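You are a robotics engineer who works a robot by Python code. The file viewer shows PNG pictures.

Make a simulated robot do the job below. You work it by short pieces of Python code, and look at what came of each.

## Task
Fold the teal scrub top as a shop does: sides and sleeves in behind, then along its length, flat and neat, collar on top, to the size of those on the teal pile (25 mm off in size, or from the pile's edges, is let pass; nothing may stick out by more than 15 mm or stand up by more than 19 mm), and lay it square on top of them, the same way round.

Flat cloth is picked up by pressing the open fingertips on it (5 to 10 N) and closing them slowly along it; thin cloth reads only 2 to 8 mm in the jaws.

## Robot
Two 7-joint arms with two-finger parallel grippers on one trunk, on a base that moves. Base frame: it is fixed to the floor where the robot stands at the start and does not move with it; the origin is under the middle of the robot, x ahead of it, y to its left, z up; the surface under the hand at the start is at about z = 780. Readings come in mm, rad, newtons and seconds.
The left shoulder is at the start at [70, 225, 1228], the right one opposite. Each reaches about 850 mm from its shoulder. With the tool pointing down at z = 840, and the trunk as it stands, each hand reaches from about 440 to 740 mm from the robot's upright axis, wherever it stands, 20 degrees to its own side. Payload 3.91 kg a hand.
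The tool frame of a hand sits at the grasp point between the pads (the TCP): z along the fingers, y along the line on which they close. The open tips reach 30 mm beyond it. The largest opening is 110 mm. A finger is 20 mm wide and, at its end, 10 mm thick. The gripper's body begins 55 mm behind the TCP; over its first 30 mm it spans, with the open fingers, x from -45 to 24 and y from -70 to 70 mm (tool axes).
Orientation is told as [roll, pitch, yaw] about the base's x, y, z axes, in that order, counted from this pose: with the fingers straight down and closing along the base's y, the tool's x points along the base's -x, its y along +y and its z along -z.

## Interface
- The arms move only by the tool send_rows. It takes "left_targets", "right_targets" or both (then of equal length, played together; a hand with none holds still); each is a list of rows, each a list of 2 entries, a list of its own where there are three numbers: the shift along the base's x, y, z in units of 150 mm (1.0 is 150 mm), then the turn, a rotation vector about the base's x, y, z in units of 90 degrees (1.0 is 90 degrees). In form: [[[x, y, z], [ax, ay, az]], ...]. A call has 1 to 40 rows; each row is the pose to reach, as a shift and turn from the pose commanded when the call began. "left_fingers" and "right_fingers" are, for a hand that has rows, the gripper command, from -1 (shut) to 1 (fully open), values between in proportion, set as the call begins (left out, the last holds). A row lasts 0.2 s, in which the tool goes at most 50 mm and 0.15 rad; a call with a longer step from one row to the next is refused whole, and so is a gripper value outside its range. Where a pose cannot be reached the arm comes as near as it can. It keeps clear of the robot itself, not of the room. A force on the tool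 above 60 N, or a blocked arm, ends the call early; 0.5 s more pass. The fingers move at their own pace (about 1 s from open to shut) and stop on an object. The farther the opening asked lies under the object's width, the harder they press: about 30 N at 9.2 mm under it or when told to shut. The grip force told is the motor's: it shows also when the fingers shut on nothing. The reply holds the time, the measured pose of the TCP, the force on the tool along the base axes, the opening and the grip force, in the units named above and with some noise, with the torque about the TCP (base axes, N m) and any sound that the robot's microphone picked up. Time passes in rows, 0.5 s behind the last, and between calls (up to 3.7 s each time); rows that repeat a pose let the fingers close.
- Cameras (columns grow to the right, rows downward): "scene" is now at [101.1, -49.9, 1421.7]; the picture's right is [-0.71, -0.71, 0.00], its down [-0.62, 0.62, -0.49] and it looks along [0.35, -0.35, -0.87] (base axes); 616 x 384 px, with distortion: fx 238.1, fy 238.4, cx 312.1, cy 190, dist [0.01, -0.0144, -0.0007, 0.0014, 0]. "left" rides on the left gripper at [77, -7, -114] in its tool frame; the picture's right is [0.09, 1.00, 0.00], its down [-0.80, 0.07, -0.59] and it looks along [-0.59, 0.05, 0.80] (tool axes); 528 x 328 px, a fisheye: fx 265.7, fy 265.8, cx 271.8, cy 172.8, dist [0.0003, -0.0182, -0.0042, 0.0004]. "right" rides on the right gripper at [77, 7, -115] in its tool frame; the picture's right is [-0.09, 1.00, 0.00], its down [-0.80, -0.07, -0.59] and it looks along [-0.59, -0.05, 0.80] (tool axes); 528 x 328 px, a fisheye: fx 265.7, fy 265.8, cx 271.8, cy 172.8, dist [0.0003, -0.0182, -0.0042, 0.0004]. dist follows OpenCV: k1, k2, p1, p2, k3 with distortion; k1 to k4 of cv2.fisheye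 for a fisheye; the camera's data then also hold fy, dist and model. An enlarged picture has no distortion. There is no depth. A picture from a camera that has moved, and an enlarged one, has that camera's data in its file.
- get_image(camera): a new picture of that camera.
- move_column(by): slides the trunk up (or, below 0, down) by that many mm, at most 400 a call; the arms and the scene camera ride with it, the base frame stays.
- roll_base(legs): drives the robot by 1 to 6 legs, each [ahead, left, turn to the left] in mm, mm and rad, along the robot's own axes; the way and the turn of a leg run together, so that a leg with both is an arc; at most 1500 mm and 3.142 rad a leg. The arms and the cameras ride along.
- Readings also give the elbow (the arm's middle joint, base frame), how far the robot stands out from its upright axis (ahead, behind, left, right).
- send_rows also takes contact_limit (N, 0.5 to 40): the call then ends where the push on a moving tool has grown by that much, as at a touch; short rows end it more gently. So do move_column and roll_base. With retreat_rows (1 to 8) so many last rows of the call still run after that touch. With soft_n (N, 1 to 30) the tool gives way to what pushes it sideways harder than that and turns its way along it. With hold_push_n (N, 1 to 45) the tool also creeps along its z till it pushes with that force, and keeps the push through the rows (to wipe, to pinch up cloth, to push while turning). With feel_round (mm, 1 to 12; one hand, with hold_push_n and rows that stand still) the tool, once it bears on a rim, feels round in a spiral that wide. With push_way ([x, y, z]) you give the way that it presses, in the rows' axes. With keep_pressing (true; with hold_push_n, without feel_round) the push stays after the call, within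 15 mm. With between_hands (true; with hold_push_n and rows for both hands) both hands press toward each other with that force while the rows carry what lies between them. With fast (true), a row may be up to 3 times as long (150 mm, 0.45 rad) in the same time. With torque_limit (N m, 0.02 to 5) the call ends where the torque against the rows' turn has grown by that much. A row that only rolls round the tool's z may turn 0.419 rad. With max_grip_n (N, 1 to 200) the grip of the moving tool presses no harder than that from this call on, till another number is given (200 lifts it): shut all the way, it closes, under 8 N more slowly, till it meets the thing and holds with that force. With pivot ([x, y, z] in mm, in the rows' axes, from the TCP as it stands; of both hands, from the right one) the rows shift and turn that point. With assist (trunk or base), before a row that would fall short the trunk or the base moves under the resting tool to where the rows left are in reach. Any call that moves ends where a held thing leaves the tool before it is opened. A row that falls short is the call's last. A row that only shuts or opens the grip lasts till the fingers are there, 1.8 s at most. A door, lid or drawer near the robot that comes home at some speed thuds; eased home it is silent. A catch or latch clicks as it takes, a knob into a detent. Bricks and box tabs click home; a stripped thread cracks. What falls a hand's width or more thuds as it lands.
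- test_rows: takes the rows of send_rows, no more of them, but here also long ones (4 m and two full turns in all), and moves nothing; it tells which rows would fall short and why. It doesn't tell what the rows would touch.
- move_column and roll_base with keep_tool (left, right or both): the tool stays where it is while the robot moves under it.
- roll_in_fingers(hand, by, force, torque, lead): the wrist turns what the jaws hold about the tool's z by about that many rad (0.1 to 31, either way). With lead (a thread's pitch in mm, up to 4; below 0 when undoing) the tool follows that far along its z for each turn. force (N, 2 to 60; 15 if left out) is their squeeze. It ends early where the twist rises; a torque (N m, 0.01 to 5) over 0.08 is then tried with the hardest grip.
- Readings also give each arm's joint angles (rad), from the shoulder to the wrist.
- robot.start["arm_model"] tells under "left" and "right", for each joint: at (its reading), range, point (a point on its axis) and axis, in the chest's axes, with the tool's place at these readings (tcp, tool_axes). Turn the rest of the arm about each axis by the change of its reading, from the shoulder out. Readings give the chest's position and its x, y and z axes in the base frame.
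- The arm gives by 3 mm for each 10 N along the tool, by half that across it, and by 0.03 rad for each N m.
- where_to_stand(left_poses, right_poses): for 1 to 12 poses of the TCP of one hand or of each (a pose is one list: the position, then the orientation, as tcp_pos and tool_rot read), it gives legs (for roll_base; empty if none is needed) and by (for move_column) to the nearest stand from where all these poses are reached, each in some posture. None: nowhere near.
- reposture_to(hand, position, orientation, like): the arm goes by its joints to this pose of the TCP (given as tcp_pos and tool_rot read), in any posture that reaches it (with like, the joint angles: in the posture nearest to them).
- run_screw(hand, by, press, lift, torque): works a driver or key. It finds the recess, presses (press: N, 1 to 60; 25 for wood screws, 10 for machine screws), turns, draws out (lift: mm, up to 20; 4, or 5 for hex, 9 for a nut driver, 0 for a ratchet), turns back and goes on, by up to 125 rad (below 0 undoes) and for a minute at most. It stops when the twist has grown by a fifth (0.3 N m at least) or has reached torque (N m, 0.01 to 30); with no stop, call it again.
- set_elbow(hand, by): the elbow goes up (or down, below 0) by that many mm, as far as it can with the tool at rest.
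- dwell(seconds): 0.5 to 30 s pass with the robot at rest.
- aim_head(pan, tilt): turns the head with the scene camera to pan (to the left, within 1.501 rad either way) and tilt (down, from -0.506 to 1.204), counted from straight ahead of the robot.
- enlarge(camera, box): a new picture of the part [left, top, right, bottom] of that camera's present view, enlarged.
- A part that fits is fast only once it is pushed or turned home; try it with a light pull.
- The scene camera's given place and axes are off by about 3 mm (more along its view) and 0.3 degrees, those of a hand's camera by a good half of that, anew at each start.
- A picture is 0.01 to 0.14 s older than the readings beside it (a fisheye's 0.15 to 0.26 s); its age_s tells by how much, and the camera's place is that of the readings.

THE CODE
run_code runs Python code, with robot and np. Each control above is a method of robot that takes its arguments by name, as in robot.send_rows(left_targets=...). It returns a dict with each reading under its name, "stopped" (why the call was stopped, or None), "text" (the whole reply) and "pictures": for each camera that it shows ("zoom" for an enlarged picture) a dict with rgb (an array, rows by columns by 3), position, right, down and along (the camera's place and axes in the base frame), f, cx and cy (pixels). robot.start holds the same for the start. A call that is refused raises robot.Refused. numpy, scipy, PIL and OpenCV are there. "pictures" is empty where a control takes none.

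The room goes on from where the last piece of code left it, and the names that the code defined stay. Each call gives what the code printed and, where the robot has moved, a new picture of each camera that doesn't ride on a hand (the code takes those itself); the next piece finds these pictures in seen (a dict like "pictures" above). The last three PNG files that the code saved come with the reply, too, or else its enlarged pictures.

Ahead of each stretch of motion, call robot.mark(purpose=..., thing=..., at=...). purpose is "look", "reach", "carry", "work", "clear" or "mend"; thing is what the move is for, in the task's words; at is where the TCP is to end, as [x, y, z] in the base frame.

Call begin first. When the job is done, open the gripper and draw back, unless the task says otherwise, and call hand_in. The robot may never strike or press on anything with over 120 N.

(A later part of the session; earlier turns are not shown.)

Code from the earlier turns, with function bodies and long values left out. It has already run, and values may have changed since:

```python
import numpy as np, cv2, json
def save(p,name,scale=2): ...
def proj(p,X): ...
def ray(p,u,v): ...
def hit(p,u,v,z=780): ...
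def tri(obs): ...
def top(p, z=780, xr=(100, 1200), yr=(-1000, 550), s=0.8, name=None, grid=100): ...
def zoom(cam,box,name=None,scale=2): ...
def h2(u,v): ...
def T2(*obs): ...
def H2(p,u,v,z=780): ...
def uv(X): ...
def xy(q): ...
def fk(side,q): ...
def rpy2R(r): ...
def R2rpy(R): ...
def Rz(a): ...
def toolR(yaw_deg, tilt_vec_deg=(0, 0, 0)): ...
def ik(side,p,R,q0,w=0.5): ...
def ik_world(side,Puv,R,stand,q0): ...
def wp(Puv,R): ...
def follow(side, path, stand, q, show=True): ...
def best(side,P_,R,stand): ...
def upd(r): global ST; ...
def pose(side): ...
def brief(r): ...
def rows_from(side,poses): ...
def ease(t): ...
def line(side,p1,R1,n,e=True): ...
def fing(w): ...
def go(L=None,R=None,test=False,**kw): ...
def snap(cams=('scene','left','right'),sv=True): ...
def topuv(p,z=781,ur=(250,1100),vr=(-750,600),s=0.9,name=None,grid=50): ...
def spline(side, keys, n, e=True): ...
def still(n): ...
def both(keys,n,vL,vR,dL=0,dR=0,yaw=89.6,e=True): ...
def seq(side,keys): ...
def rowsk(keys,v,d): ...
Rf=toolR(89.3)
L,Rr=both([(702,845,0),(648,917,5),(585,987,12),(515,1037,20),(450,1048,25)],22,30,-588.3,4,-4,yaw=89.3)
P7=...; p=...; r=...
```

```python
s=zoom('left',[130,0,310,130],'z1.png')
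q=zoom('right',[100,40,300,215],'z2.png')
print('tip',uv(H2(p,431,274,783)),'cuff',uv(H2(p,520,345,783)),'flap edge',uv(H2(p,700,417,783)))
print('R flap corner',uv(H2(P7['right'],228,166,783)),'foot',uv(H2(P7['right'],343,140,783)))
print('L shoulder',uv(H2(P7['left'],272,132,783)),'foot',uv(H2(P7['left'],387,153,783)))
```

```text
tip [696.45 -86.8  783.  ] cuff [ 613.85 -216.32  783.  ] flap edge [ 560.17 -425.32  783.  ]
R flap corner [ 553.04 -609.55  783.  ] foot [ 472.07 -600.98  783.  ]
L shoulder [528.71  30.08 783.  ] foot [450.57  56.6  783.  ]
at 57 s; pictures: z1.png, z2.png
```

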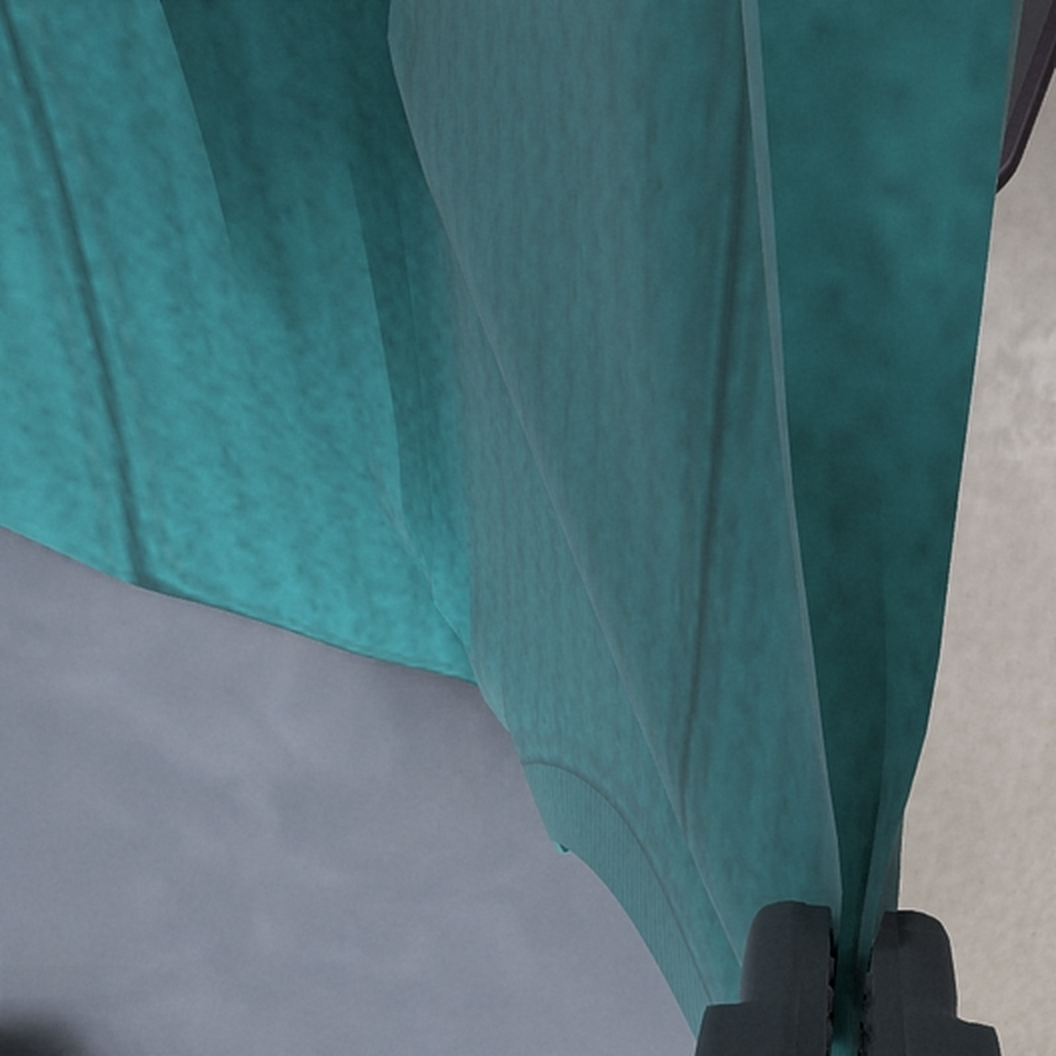

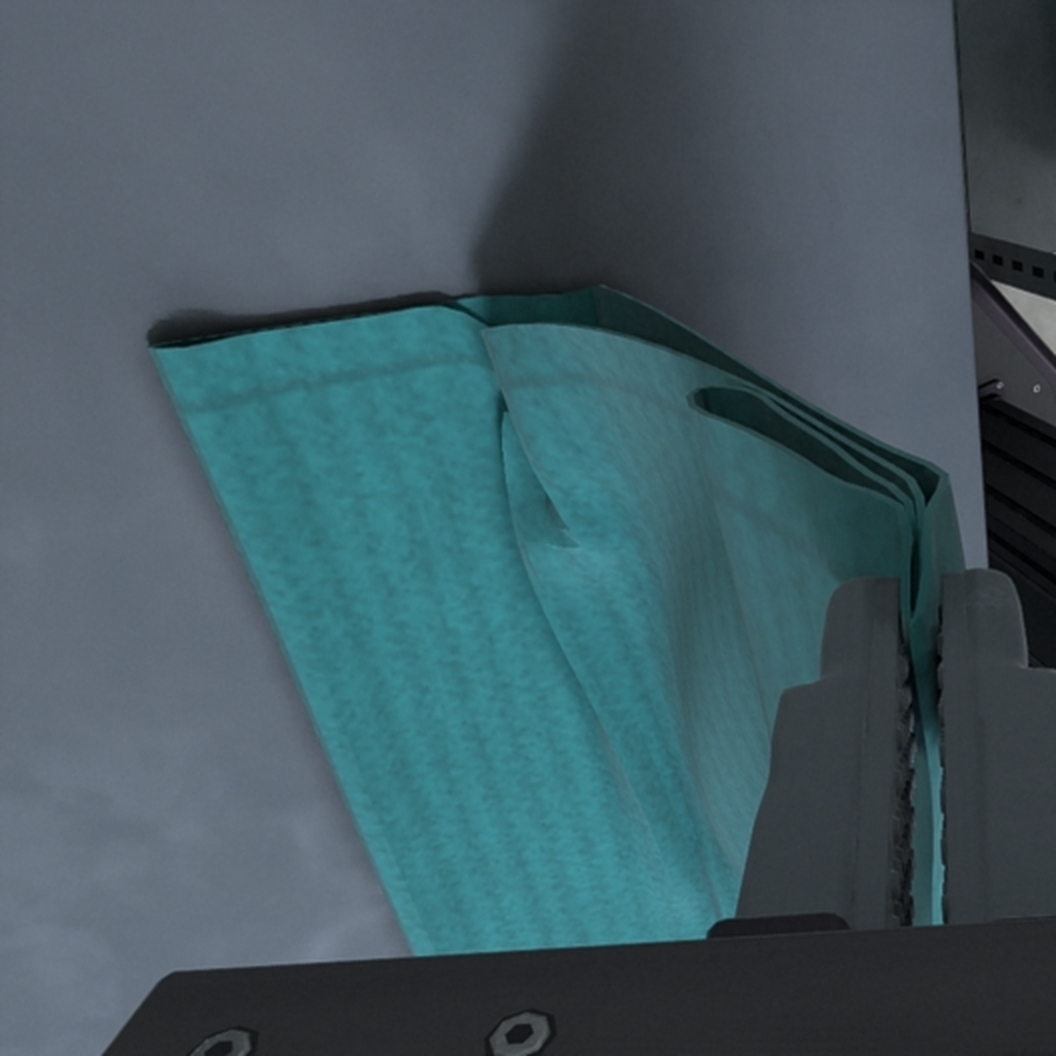

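```python
o,d=ray(s,*h2(388,30)); o=uv(o); d=uv(d)
for z in (790,800,810): print(o+d*(z-o[2])/d[2])
robot.mark(purpose='work',thing='teal scrub top: fold the far side and sleeve in behind',at=[float(x) for x in xy([714,30,823])])
full=[(436,1038,29),(438,1024,29),(472,1010,27),(540,964,24),(590,944,22),(650,893,21),(693,844,20),(710,823,20)]
L,Rr=both(full,30,30,-588.3,4,-4,yaw=89.3)
r=go(L,Rr,test=True)
if 'every row' in r['text']:
    L,Rr=both(full[:5],16,30,-588.3,4,-4,yaw=89.3)
    r=go(L,Rr)
    P7=snap(('left','right'))
    p=zoom('scene',[140,90,600,350],'z1.png');
```

```text
[455.4  -79.36 790.  ]
[456.86 -78.41 800.  ]
[458.31 -77.46 810.  ]
every row is in reach
t 60.9 stopped None
  left uvz [594.2  30.  944.1] rpy [22.4  0.  89.5] F [-0.4  1.1 -1.6] w 4.2 gf 30.4 q [ 2.26  0.39 -2.48  1.67 -1.24  0.87 -2.38] el [ 427.  116. 1317.]
  right uvz [ 586.6 -588.4  943.5] rpy [22.4  0.1 89.4] F [ 0.6  2.7 -0.8] w 4.2 gf 29.8 q [-0.36  2.34  0.02  1.99 -1.19  0.77  0.75] el [ 430. -665. 1338.]
  chest [ 197.2 -260.1 1149.7] base [137.6, -295.5, -0.036] out [580.0, 260.0, 400.0, 520.0]
at 61 s; pictures: scene, left.png, right.png, z1.png
```

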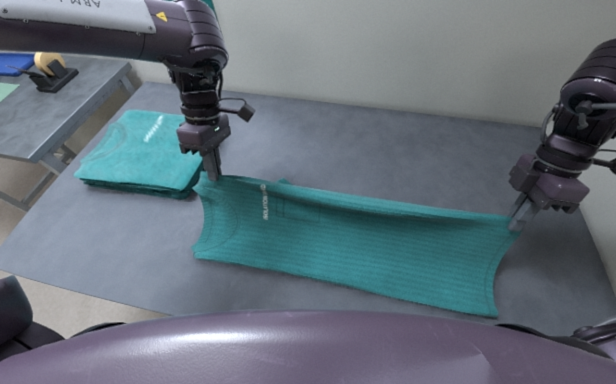

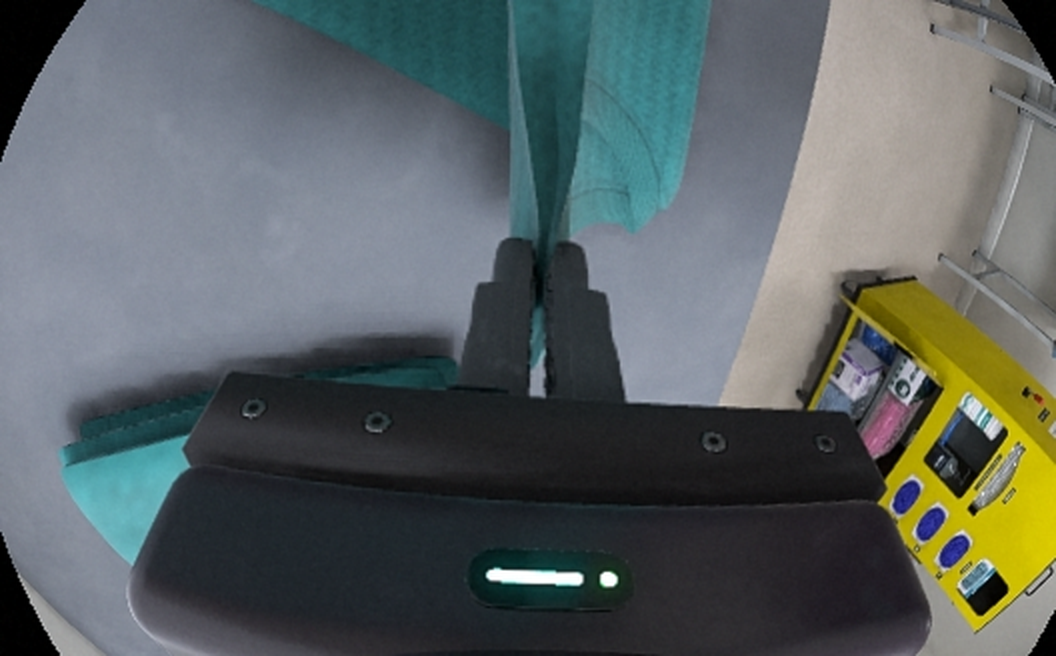

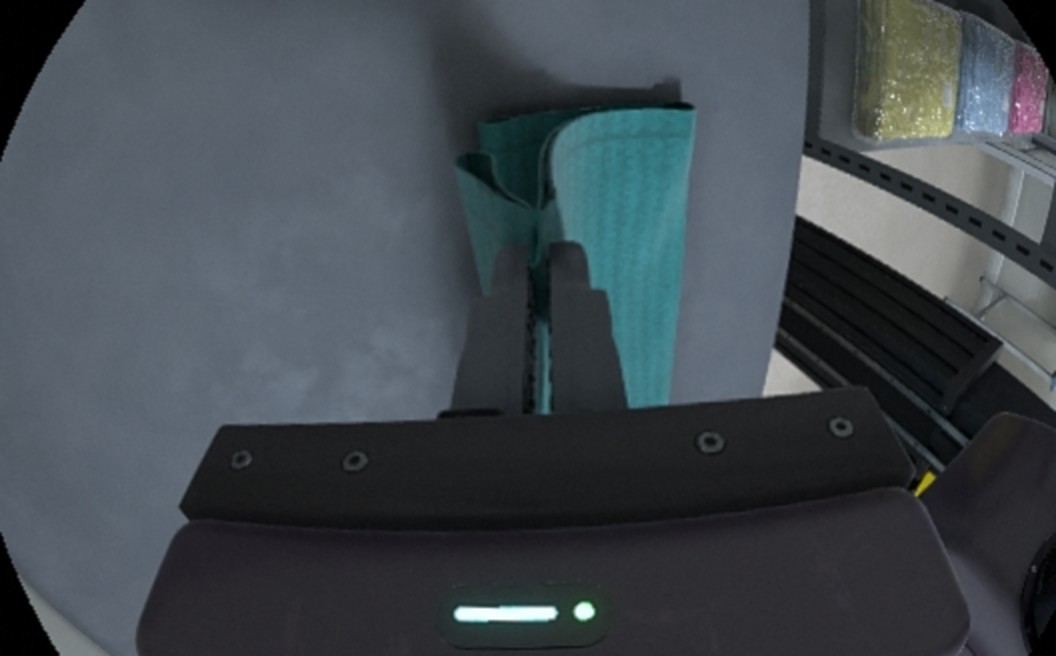

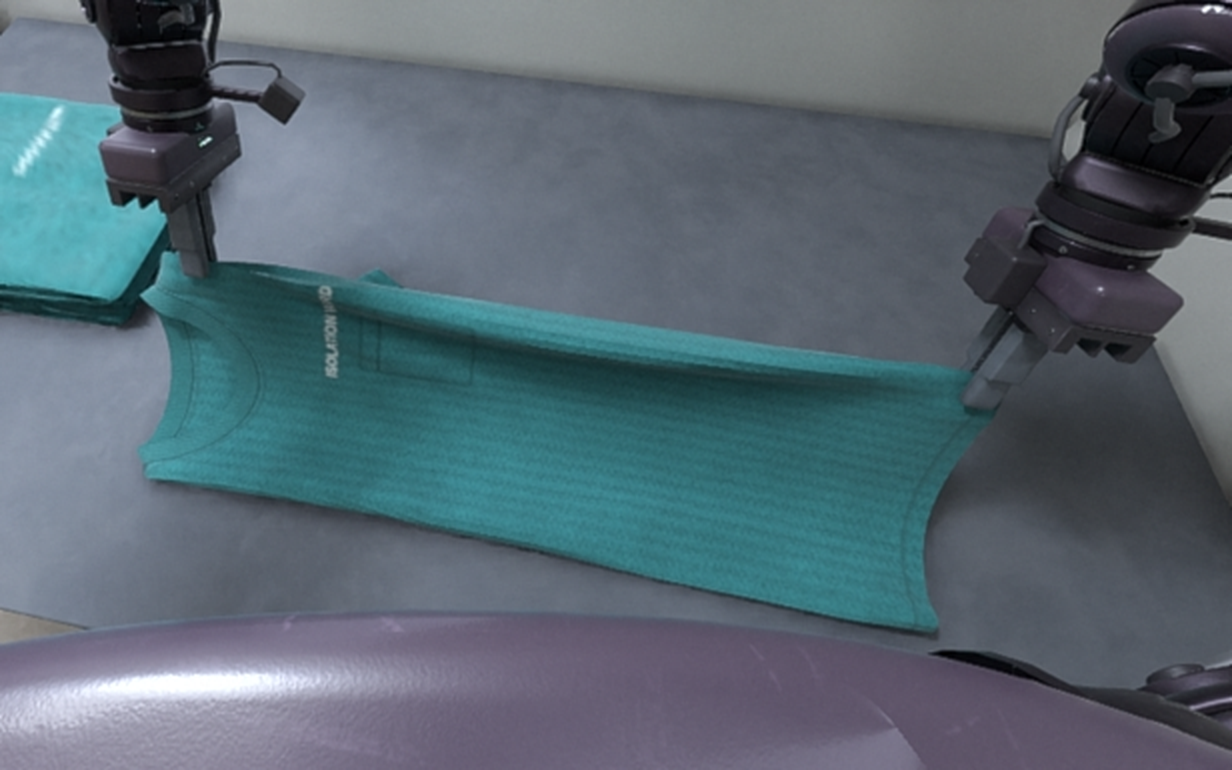

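```python
for n,(a,b) in dict(c=(148,478),neck=(147,463),m1=(400,520),m2=(700,588),hem=(937,631)).items(): print(n,uv(H2(p,a,b,787)))
print('near sleeve tip',uv(H2(p,378,268,783)))
print('R flap corner',uv(H2(P7['right'],479,123,783)),'fold',uv(H2(P7['right'],694,106,787)))
q=zoom('right',[210,30,370,130],'z2.png')
s=zoom('left',[240,0,380,130],'z1.png')
```

```text
c [431.78  63.49 787.  ]
neck [444.57  70.43 787.  ]
m1 [ 436.03 -169.37  787.  ]
m2 [ 426.59 -425.39  787.  ]
hem [ 427.78 -610.55  787.  ]
near sleeve tip [698.27 -84.28 783.  ]
R flap corner [ 554.52 -608.37  783.  ] fold [ 421.12 -599.58  787.  ]
at 61 s; pictures: z2.png, z1.png
```

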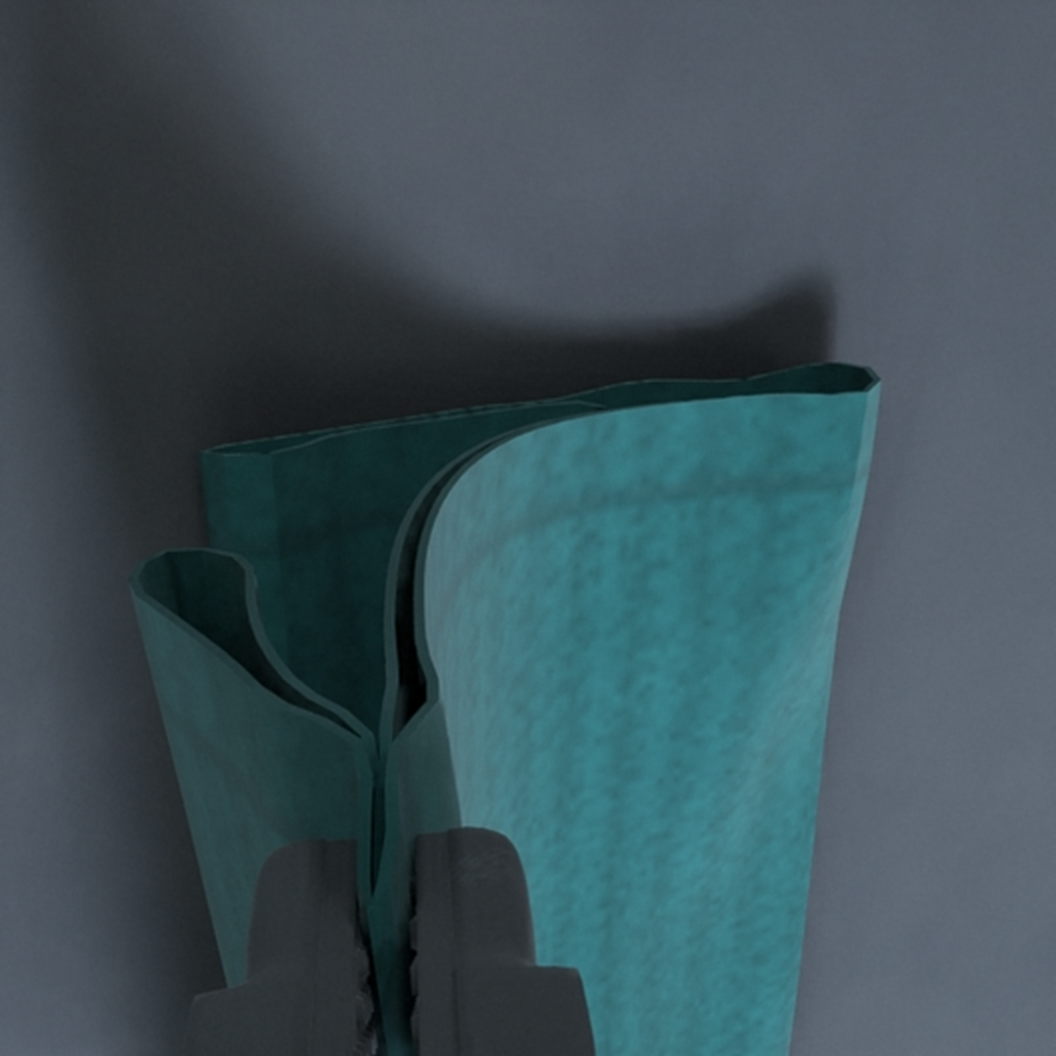

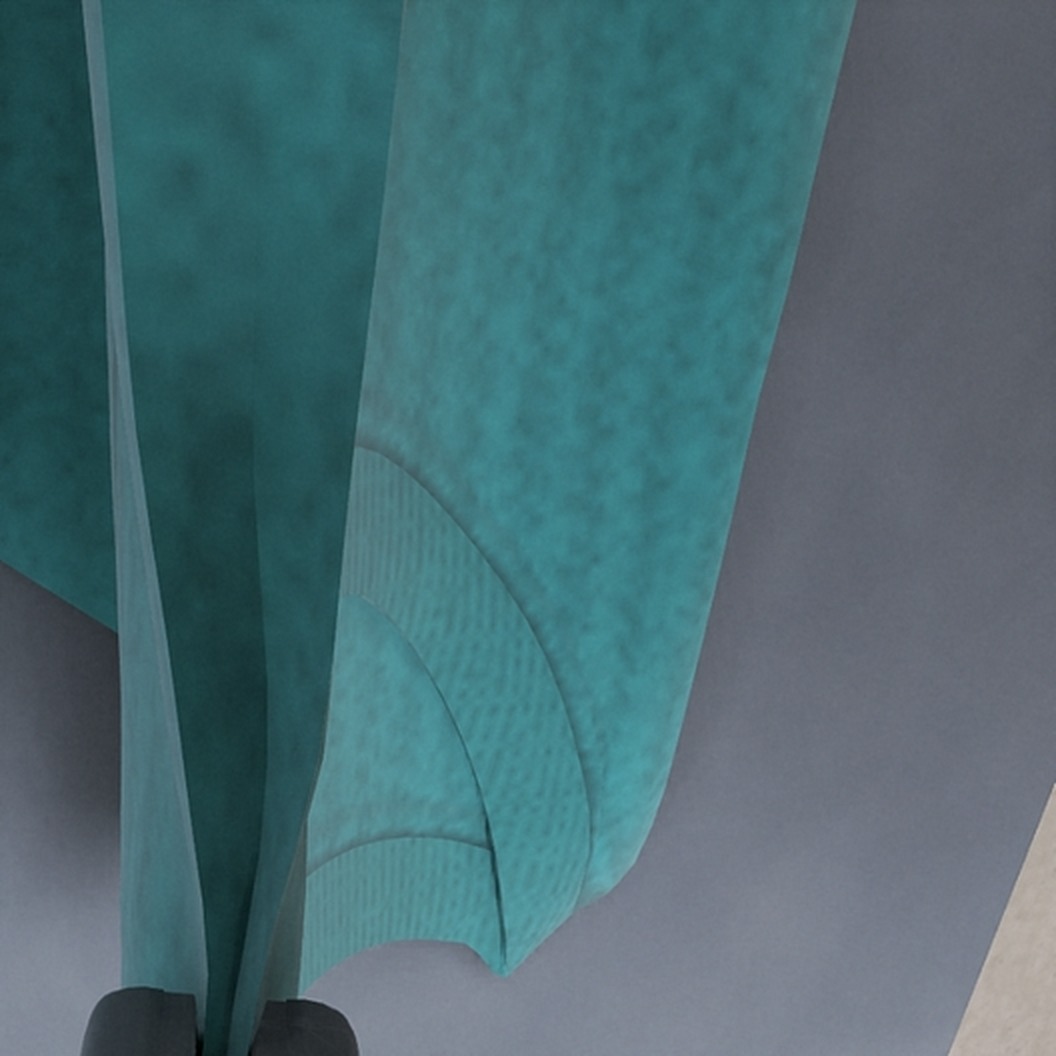

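```python
def hitv(p,a,b,v):
    o,d=ray(p,*h2(a,b)); o=uv(o); d=uv(d); return o+d*(v-o[1])/d[1]
pts=[(878,382),(860,395),(700,400),(600,412),(520,435),(460,475),(430,530),(422,610),(437,690),(400,740),(385,800)]
for v0 in (-604,-609):
    X=np.array([hitv(q,a,b,v0) for a,b in pts]); print(X[:,[0,2]].round().tolist(), np.linalg.norm(np.diff(X,axis=0),axis=1).sum())
print('flap',[hitv(q,a,b,-607).round().tolist() for a,b in ((135,580),(245,560),(360,740),(203,452))])
topuv(p,786,(380,800),(-680,160),1.4,'z1.png');
```

```text
[[439.0, 812.0], [447.0, 818.0], [467.0, 799.0], [484.0, 793.0], [502.0, 798.0], [521.0, 815.0], [537.0, 840.0], [552.0, 872.0], [562.0, 899.0], [571.0, 909.0], [578.0, 922.0]] 221.50010661647084
[[454.0, 831.0], [461.0, 837.0], [480.0, 820.0], [495.0, 814.0], [512.0, 818.0], [529.0, 834.0], [544.0, 857.0], [558.0, 887.0], [567.0, 911.0], [575.0, 921.0], [581.0, 933.0]] 203.58618843506576
flap [[582.0, -607.0, 844.0], [567.0, -607.0, 845.0], [577.0, -607.0, 914.0], [553.0, -607.0, 778.0]]
at 61 s; pictures: z1.png
```

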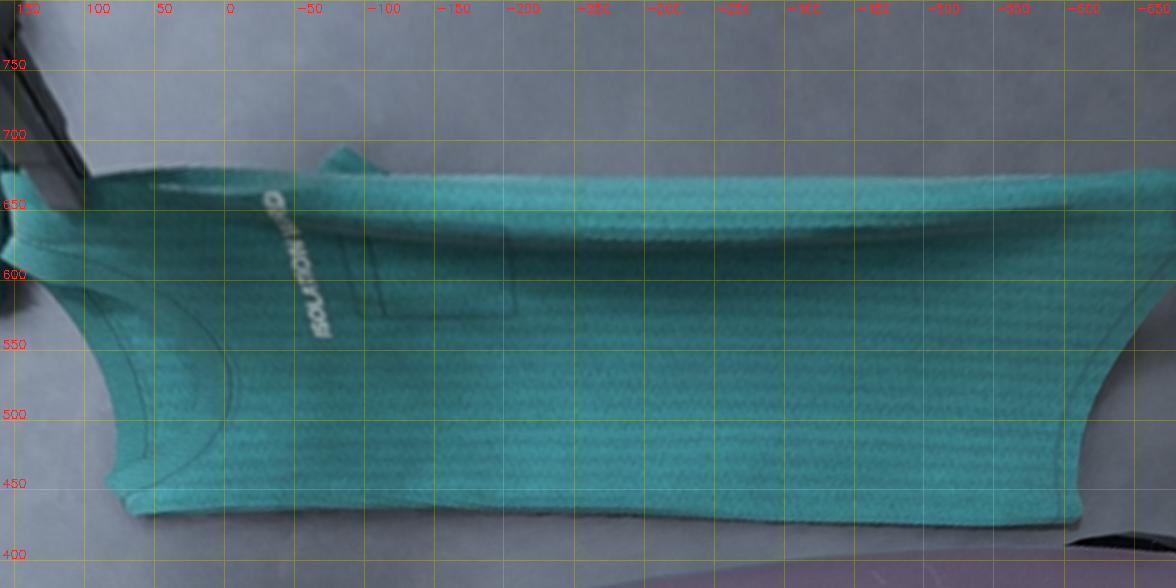

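```python
L,Rr=both([(628,926,22)],4,30,-588.3,4,-4,yaw=89.3)
r=go(L,Rr)
P7=snap(('left','right'),False)
p=zoom('scene',[140,90,600,350]);
topuv(p,786,(380,800),(-680,160),1.4,'z1.png');
q=zoom('right',[230,30,390,130],'z2.png')
s=zoom('left',[240,0,380,130],'z3.png')
```

```text
t 62.5 stopped None
  left uvz [631.8  29.4 926.6] rpy [21.7  0.2 89.2] F [-2.1 -1.6 -1.7] w 4.2 gf 30.1 q [ 2.17  0.3  -2.51  1.49 -1.22  0.91 -2.44] el [ 453.   93. 1300.]
  right uvz [ 623.2 -588.2  926.3] rpy [21.8  0.4 89.4] F [ 0.5  3.2 -0.2] w 4.2 gf 30.4 q [-0.53  2.35  0.12  1.85 -1.18  0.76  0.73] el [ 462. -655. 1323.]
  chest [ 197.5 -260.  1148.9] base [137.6, -295.5, -0.036] out [620.0, 260.0, 380.0, 510.0]
at 63 s; pictures: scene, z1.png, z2.png, z3.png
```

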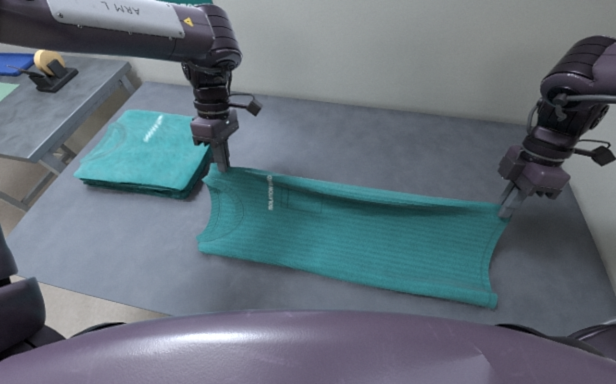

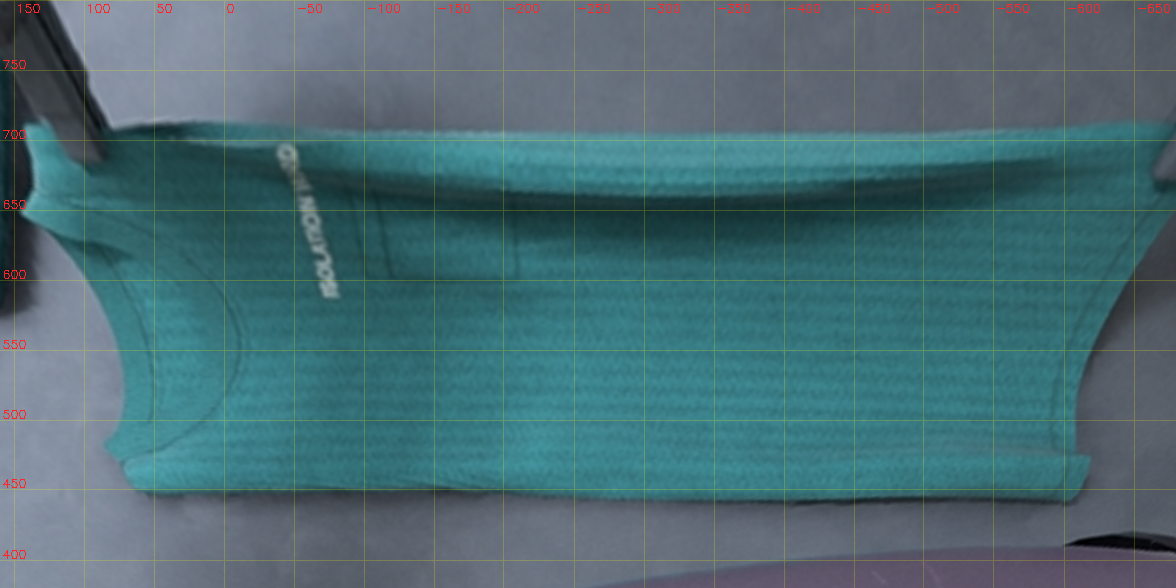

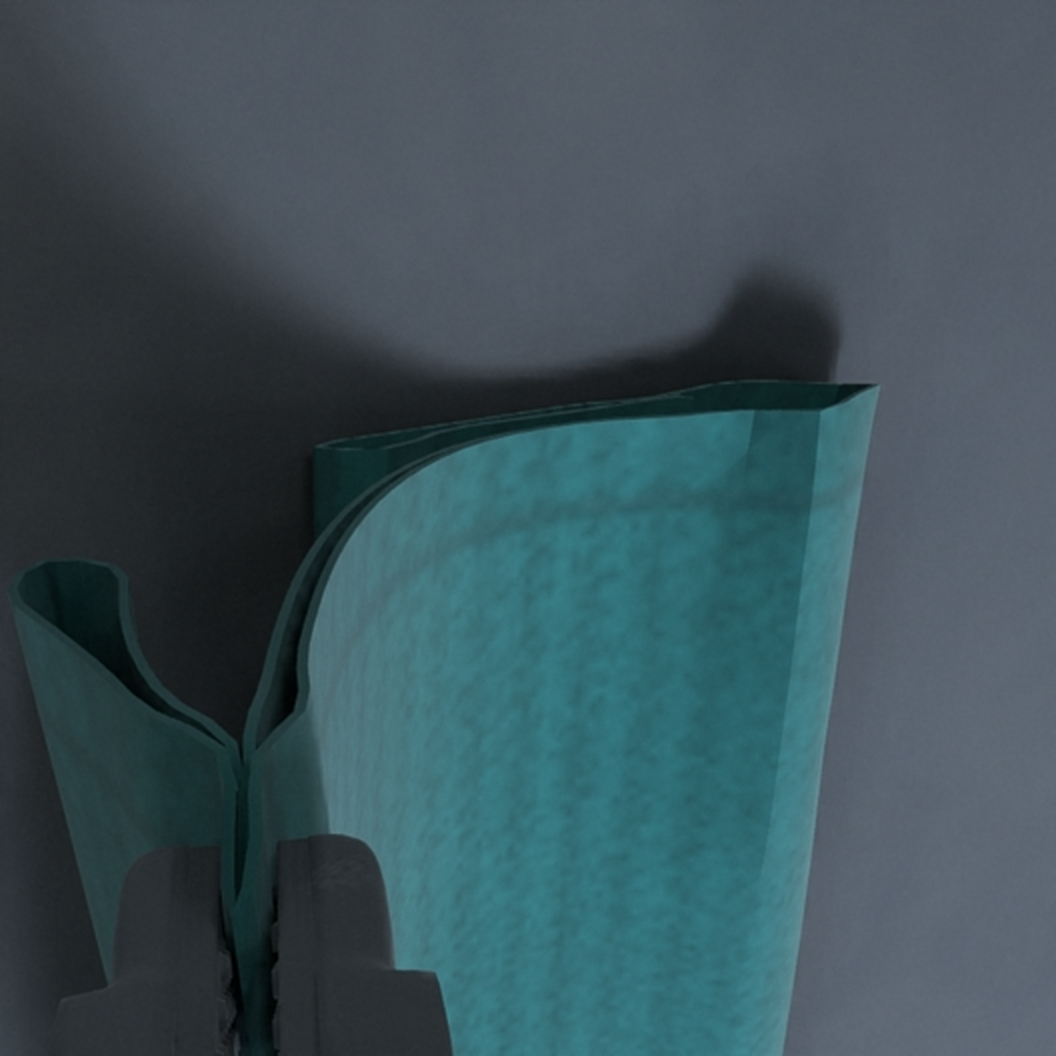

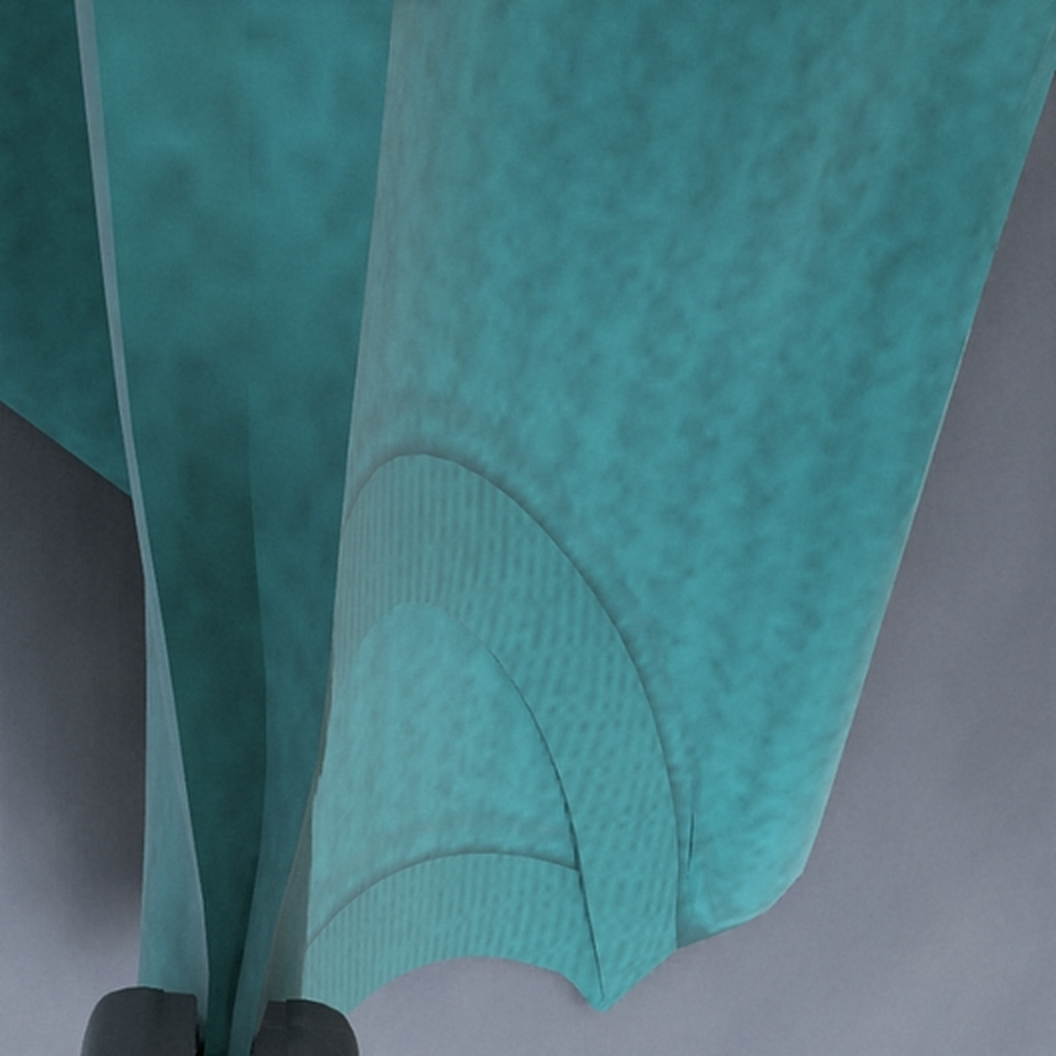

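```python
print('flap corner',uv(H2(q,315,447,783)))
L,Rr=both([(655,897,21),(684,862,20)],6,30,-588.3,4,-4,yaw=89.3)
r=go(L,Rr)
p=zoom('scene',[140,90,600,350]);
topuv(p,786,(380,800),(-680,160),1.4,'z1.png');
q=zoom('right',[230,30,430,150],'z2.png')
s=zoom('left',[240,30,440,180],'z3.png')
```

```text
flap corner [ 554.28 -608.03  783.  ]
t 65.2 stopped None
  left uvz [688.6  30.3 862. ] rpy [20.1  0.3 89.4] F [-1.9 -2.4  0.7] w 4.2 gf 30.0 q [ 1.93  0.16 -2.54  1.15 -1.18  0.91 -2.51] el [ 495.   62. 1239.]
  right uvz [ 680.  -587.7  861.2] rpy [20.1  0.3 89.3] F [0.6 1.1 1. ] w 4.2 gf 30.0 q [-0.87  2.38  0.27  1.6  -1.08  0.72  0.73] el [ 517. -635. 1278.]
  chest [ 198.  -260.1 1149.9] base [137.6, -295.5, -0.036] out [670.0, 260.0, 340.0, 520.0]
at 66 s; pictures: scene, z1.png, z2.png, z3.png
```

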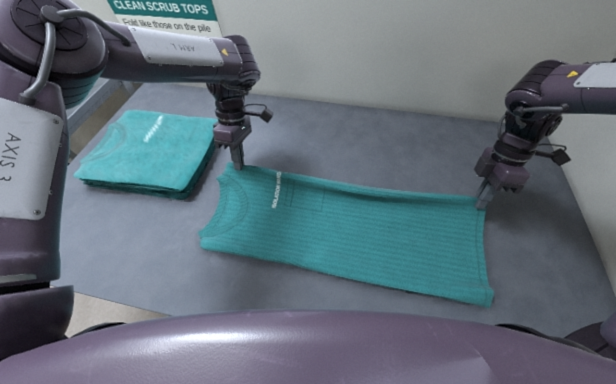

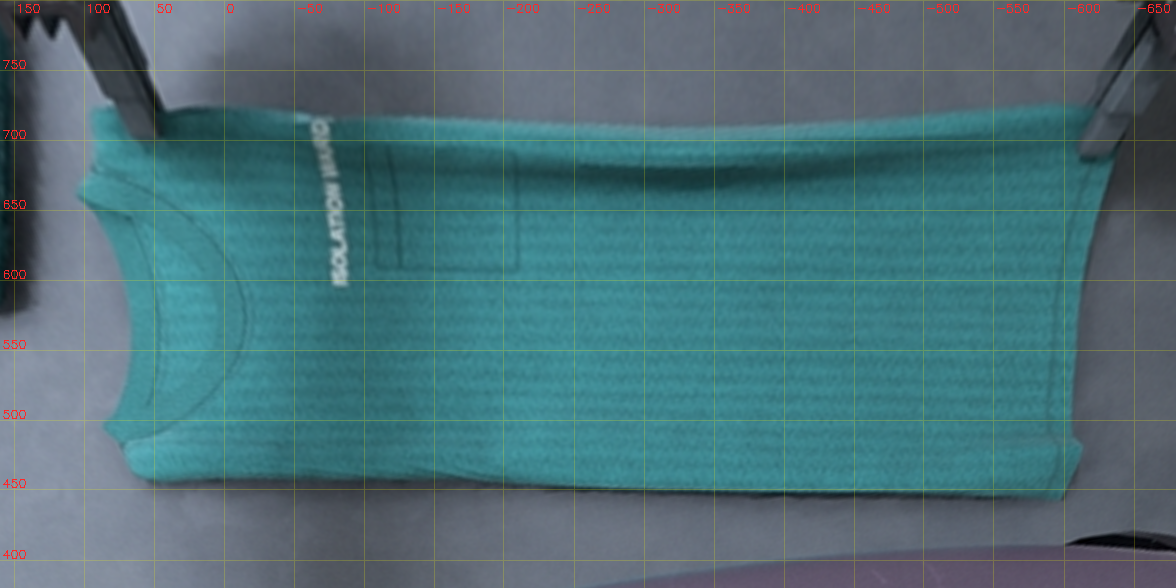

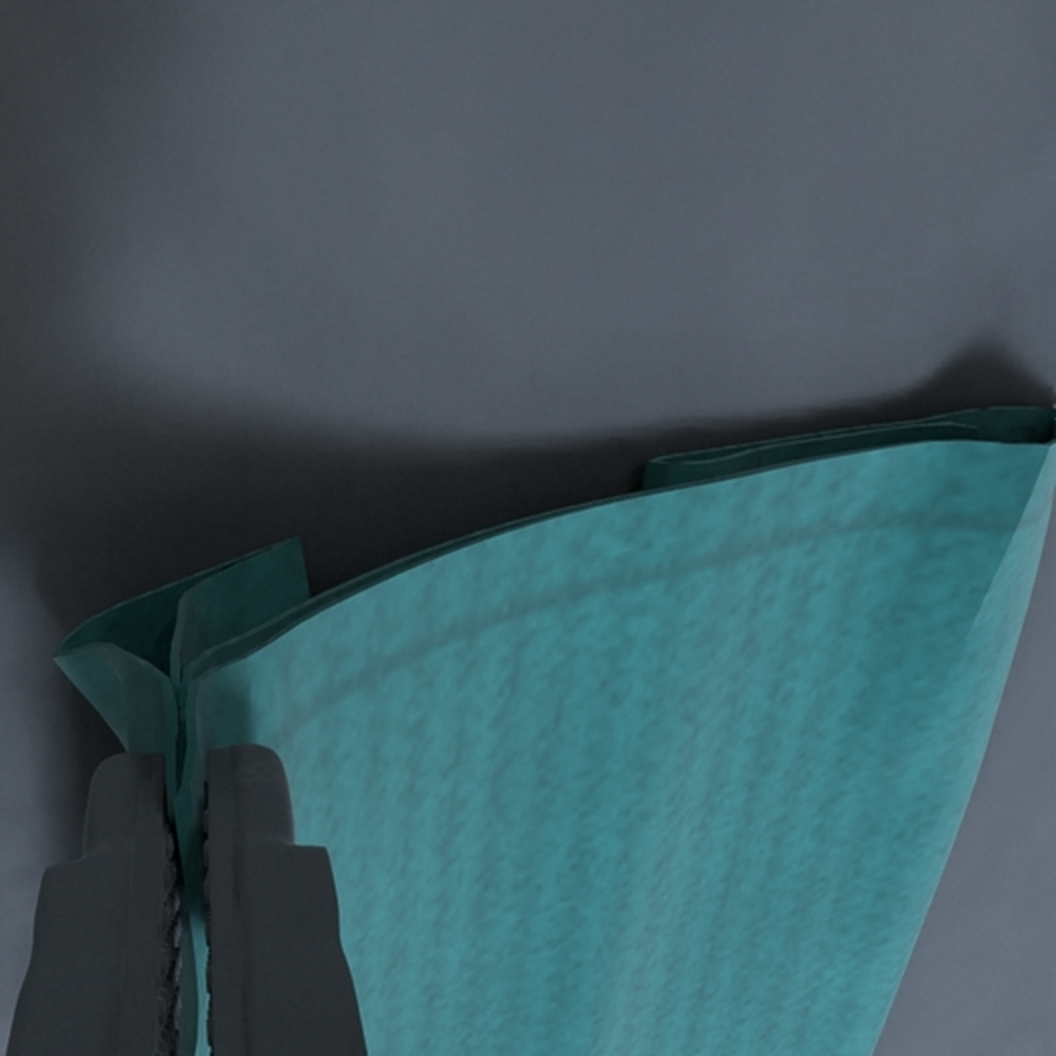

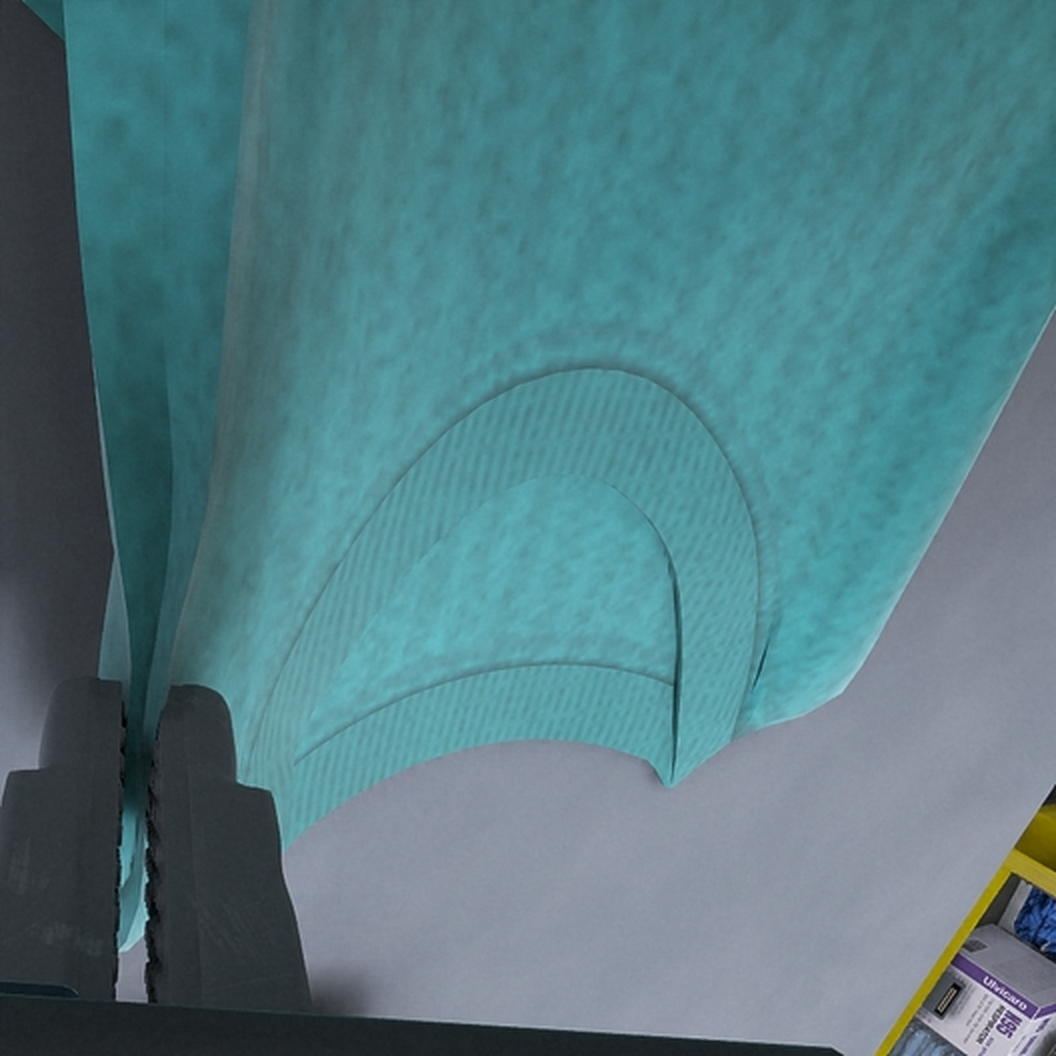

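```python
print('near flap',uv(H2(q,650,460,783)),'far flap edge',uv(H2(q,300,540,783)),'bulge',uv(H2(q,55,658,786)),hitv(q,55,658,-607))
print('neck',uv(H2(s,742,735,787)))
L,Rr=both([(703,843,20),(717,825,20)],5,30,-588.3,4,-4,yaw=89.3)
r=go(L,Rr,test=True)
if 'every row' in r['text']:
    r=go(L,Rr)
    p=zoom('scene',[140,90,600,350]);
    topuv(p,786,(380,800),(-680,160),1.4,'z1.png');
    q=zoom('right',[230,30,490,180],'z2.png')
    s=zoom('left',[240,30,490,200],'z3.png')
```

```text
near flap [ 555.12 -607.24  783.  ] far flap edge [ 629.55 -606.43  783.  ] bulge [ 677.9  -596.49  786.  ] [ 683.18 -607.    814.34]
neck [488.44  75.43 787.  ]
every row is in reach
t 67.5 stopped None
  left uvz [720.9  30.3 823.9] rpy [19.9  0.2 89.3] F [-2.   0.7 -0.9] w 4.2 gf 29.6 q [ 1.7   0.04 -2.52  0.75 -1.33  0.93 -2.74] el [ 517.   26. 1172.]
  right uvz [ 713.2 -589.1  825.3] rpy [19.8  0.  89.3] F [0.9 0.4 2.3] w 4.2 gf 29.7 q [-1.06  2.46  0.31  1.41 -0.99  0.76  0.72] el [ 546. -613. 1250.]
  chest [ 198.5 -260.2 1150.6] base [137.6, -295.5, -0.036] out [700.0, 260.0, 300.0, 530.0]
at 68 s; pictures: scene, z1.png, z2.png, z3.png
```

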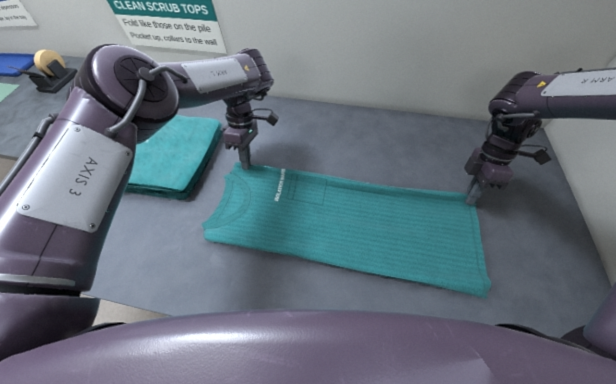

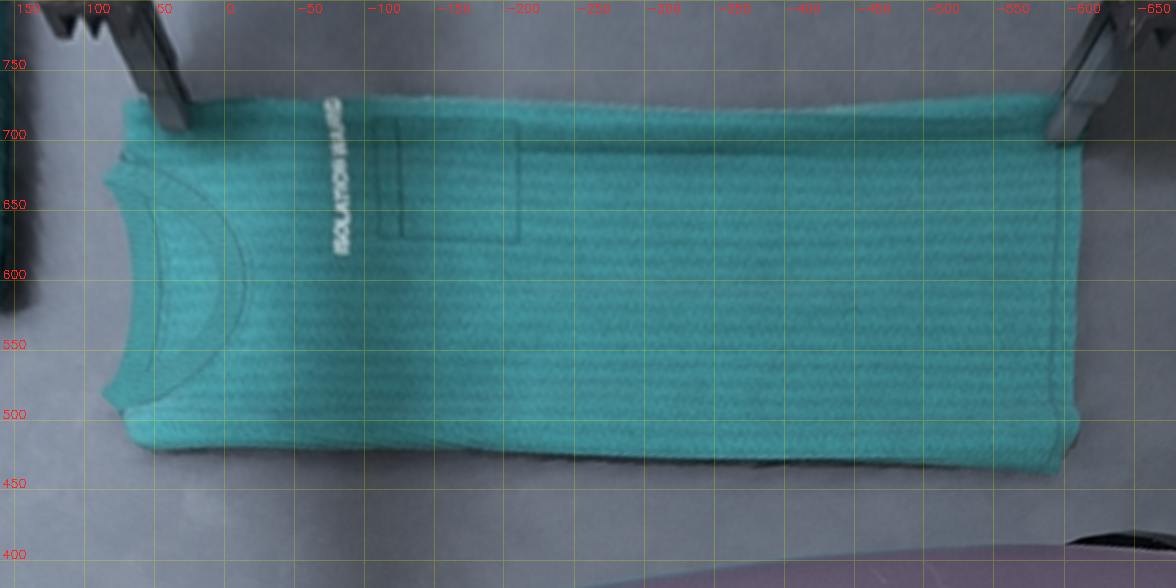

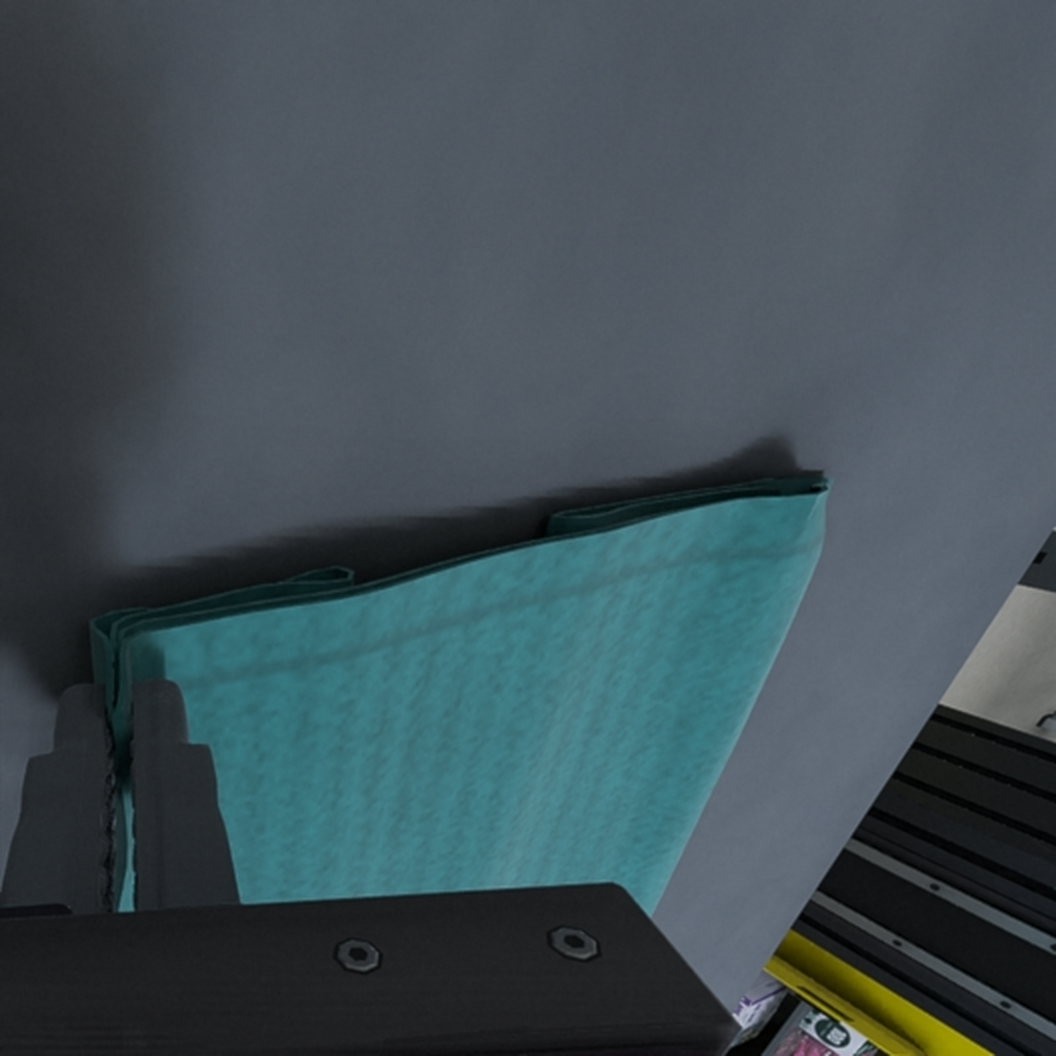

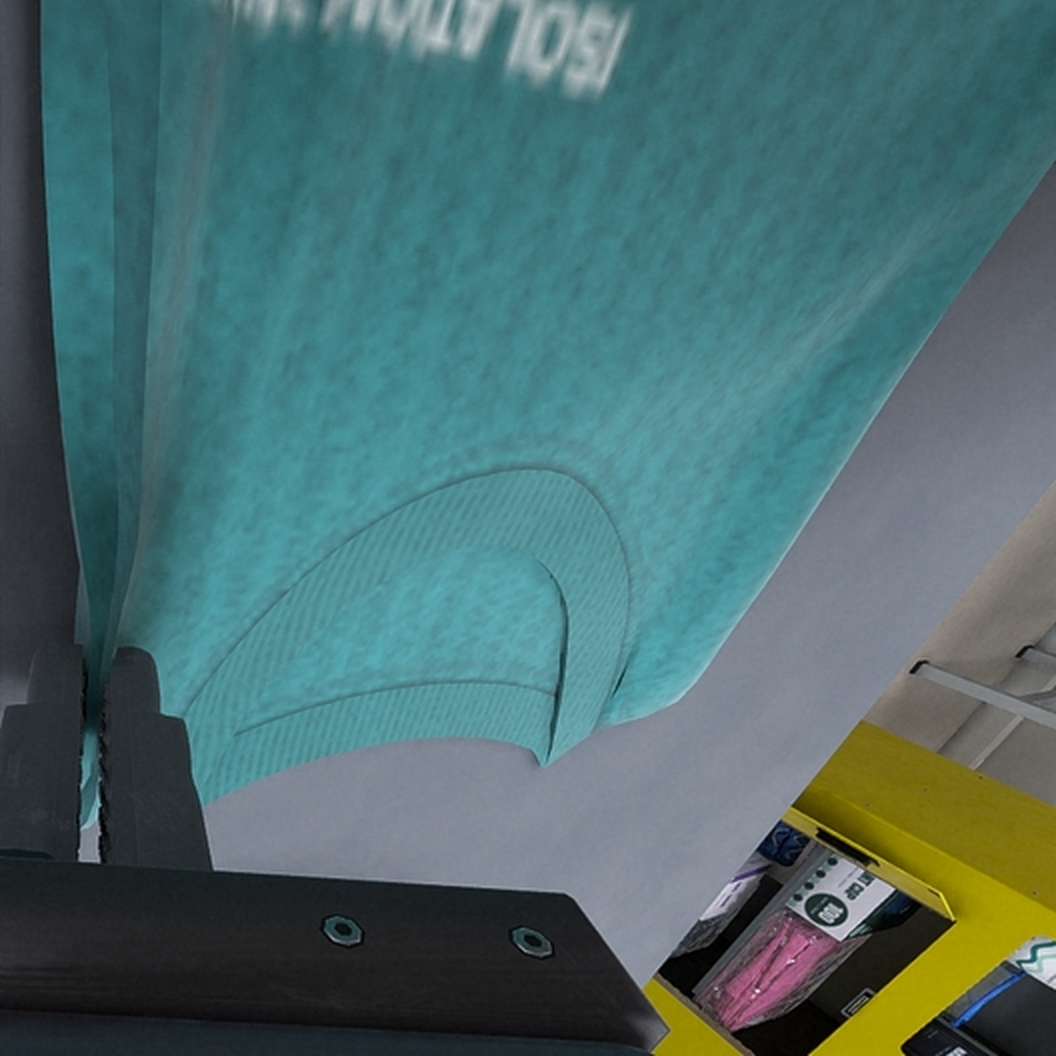

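```python
robot.mark(purpose='clear',thing='teal scrub top, far fold',at=[float(x) for x in xy([690,30,900])])
def rowsk(keys,v,d,yaw=89.3): return [(xy([u+d,v,z]),toolR(yaw,(0,t,0))) for u,z,t in keys]
keys=[(717,825,20),(717,825,20),(718,827,19),(722,831,16),(727,838,13),(731,850,10),(728,868,7),(715,886,4),(698,897,2),(686,900,0)]
L=rowsk(keys,30,4); Rr=rowsk(keys,-588.3,-4)
r=go(L,Rr,test=True)
if 'every row' in r['text']:
    r=go(L,Rr,left_fingers=fing(50),right_fingers=fing(50))
    P8=snap(('left','right'))
    p=zoom('scene',[180,130,520,342],'z1.png');
```

```text
every row is in reach
t 70.0 stopped None
  left uvz [688.7  29.9 900.4] rpy [ 0.   0.  89.1] F [ 0.1 -1.6  0.5] w 50.2 gf 0.2 q [ 1.99  0.55 -2.17  1.55 -1.21  0.36 -2.38] el [ 437.  159. 1249.]
  right uvz [ 681.5 -588.   900. ] rpy [ 0.   0.1 89.2] F [1.8 1.4 1.2] w 49.8 gf 0.0 q [-0.48  2.13  0.18  1.91 -1.07  0.34  0.8 ] el [ 437. -701. 1285.]
  chest [ 197.  -260.  1150.6] base [137.6, -295.5, -0.036] out [600.0, 260.0, 450.0, 560.0]
at 70 s; pictures: scene, left.png, right.png, z1.png
```

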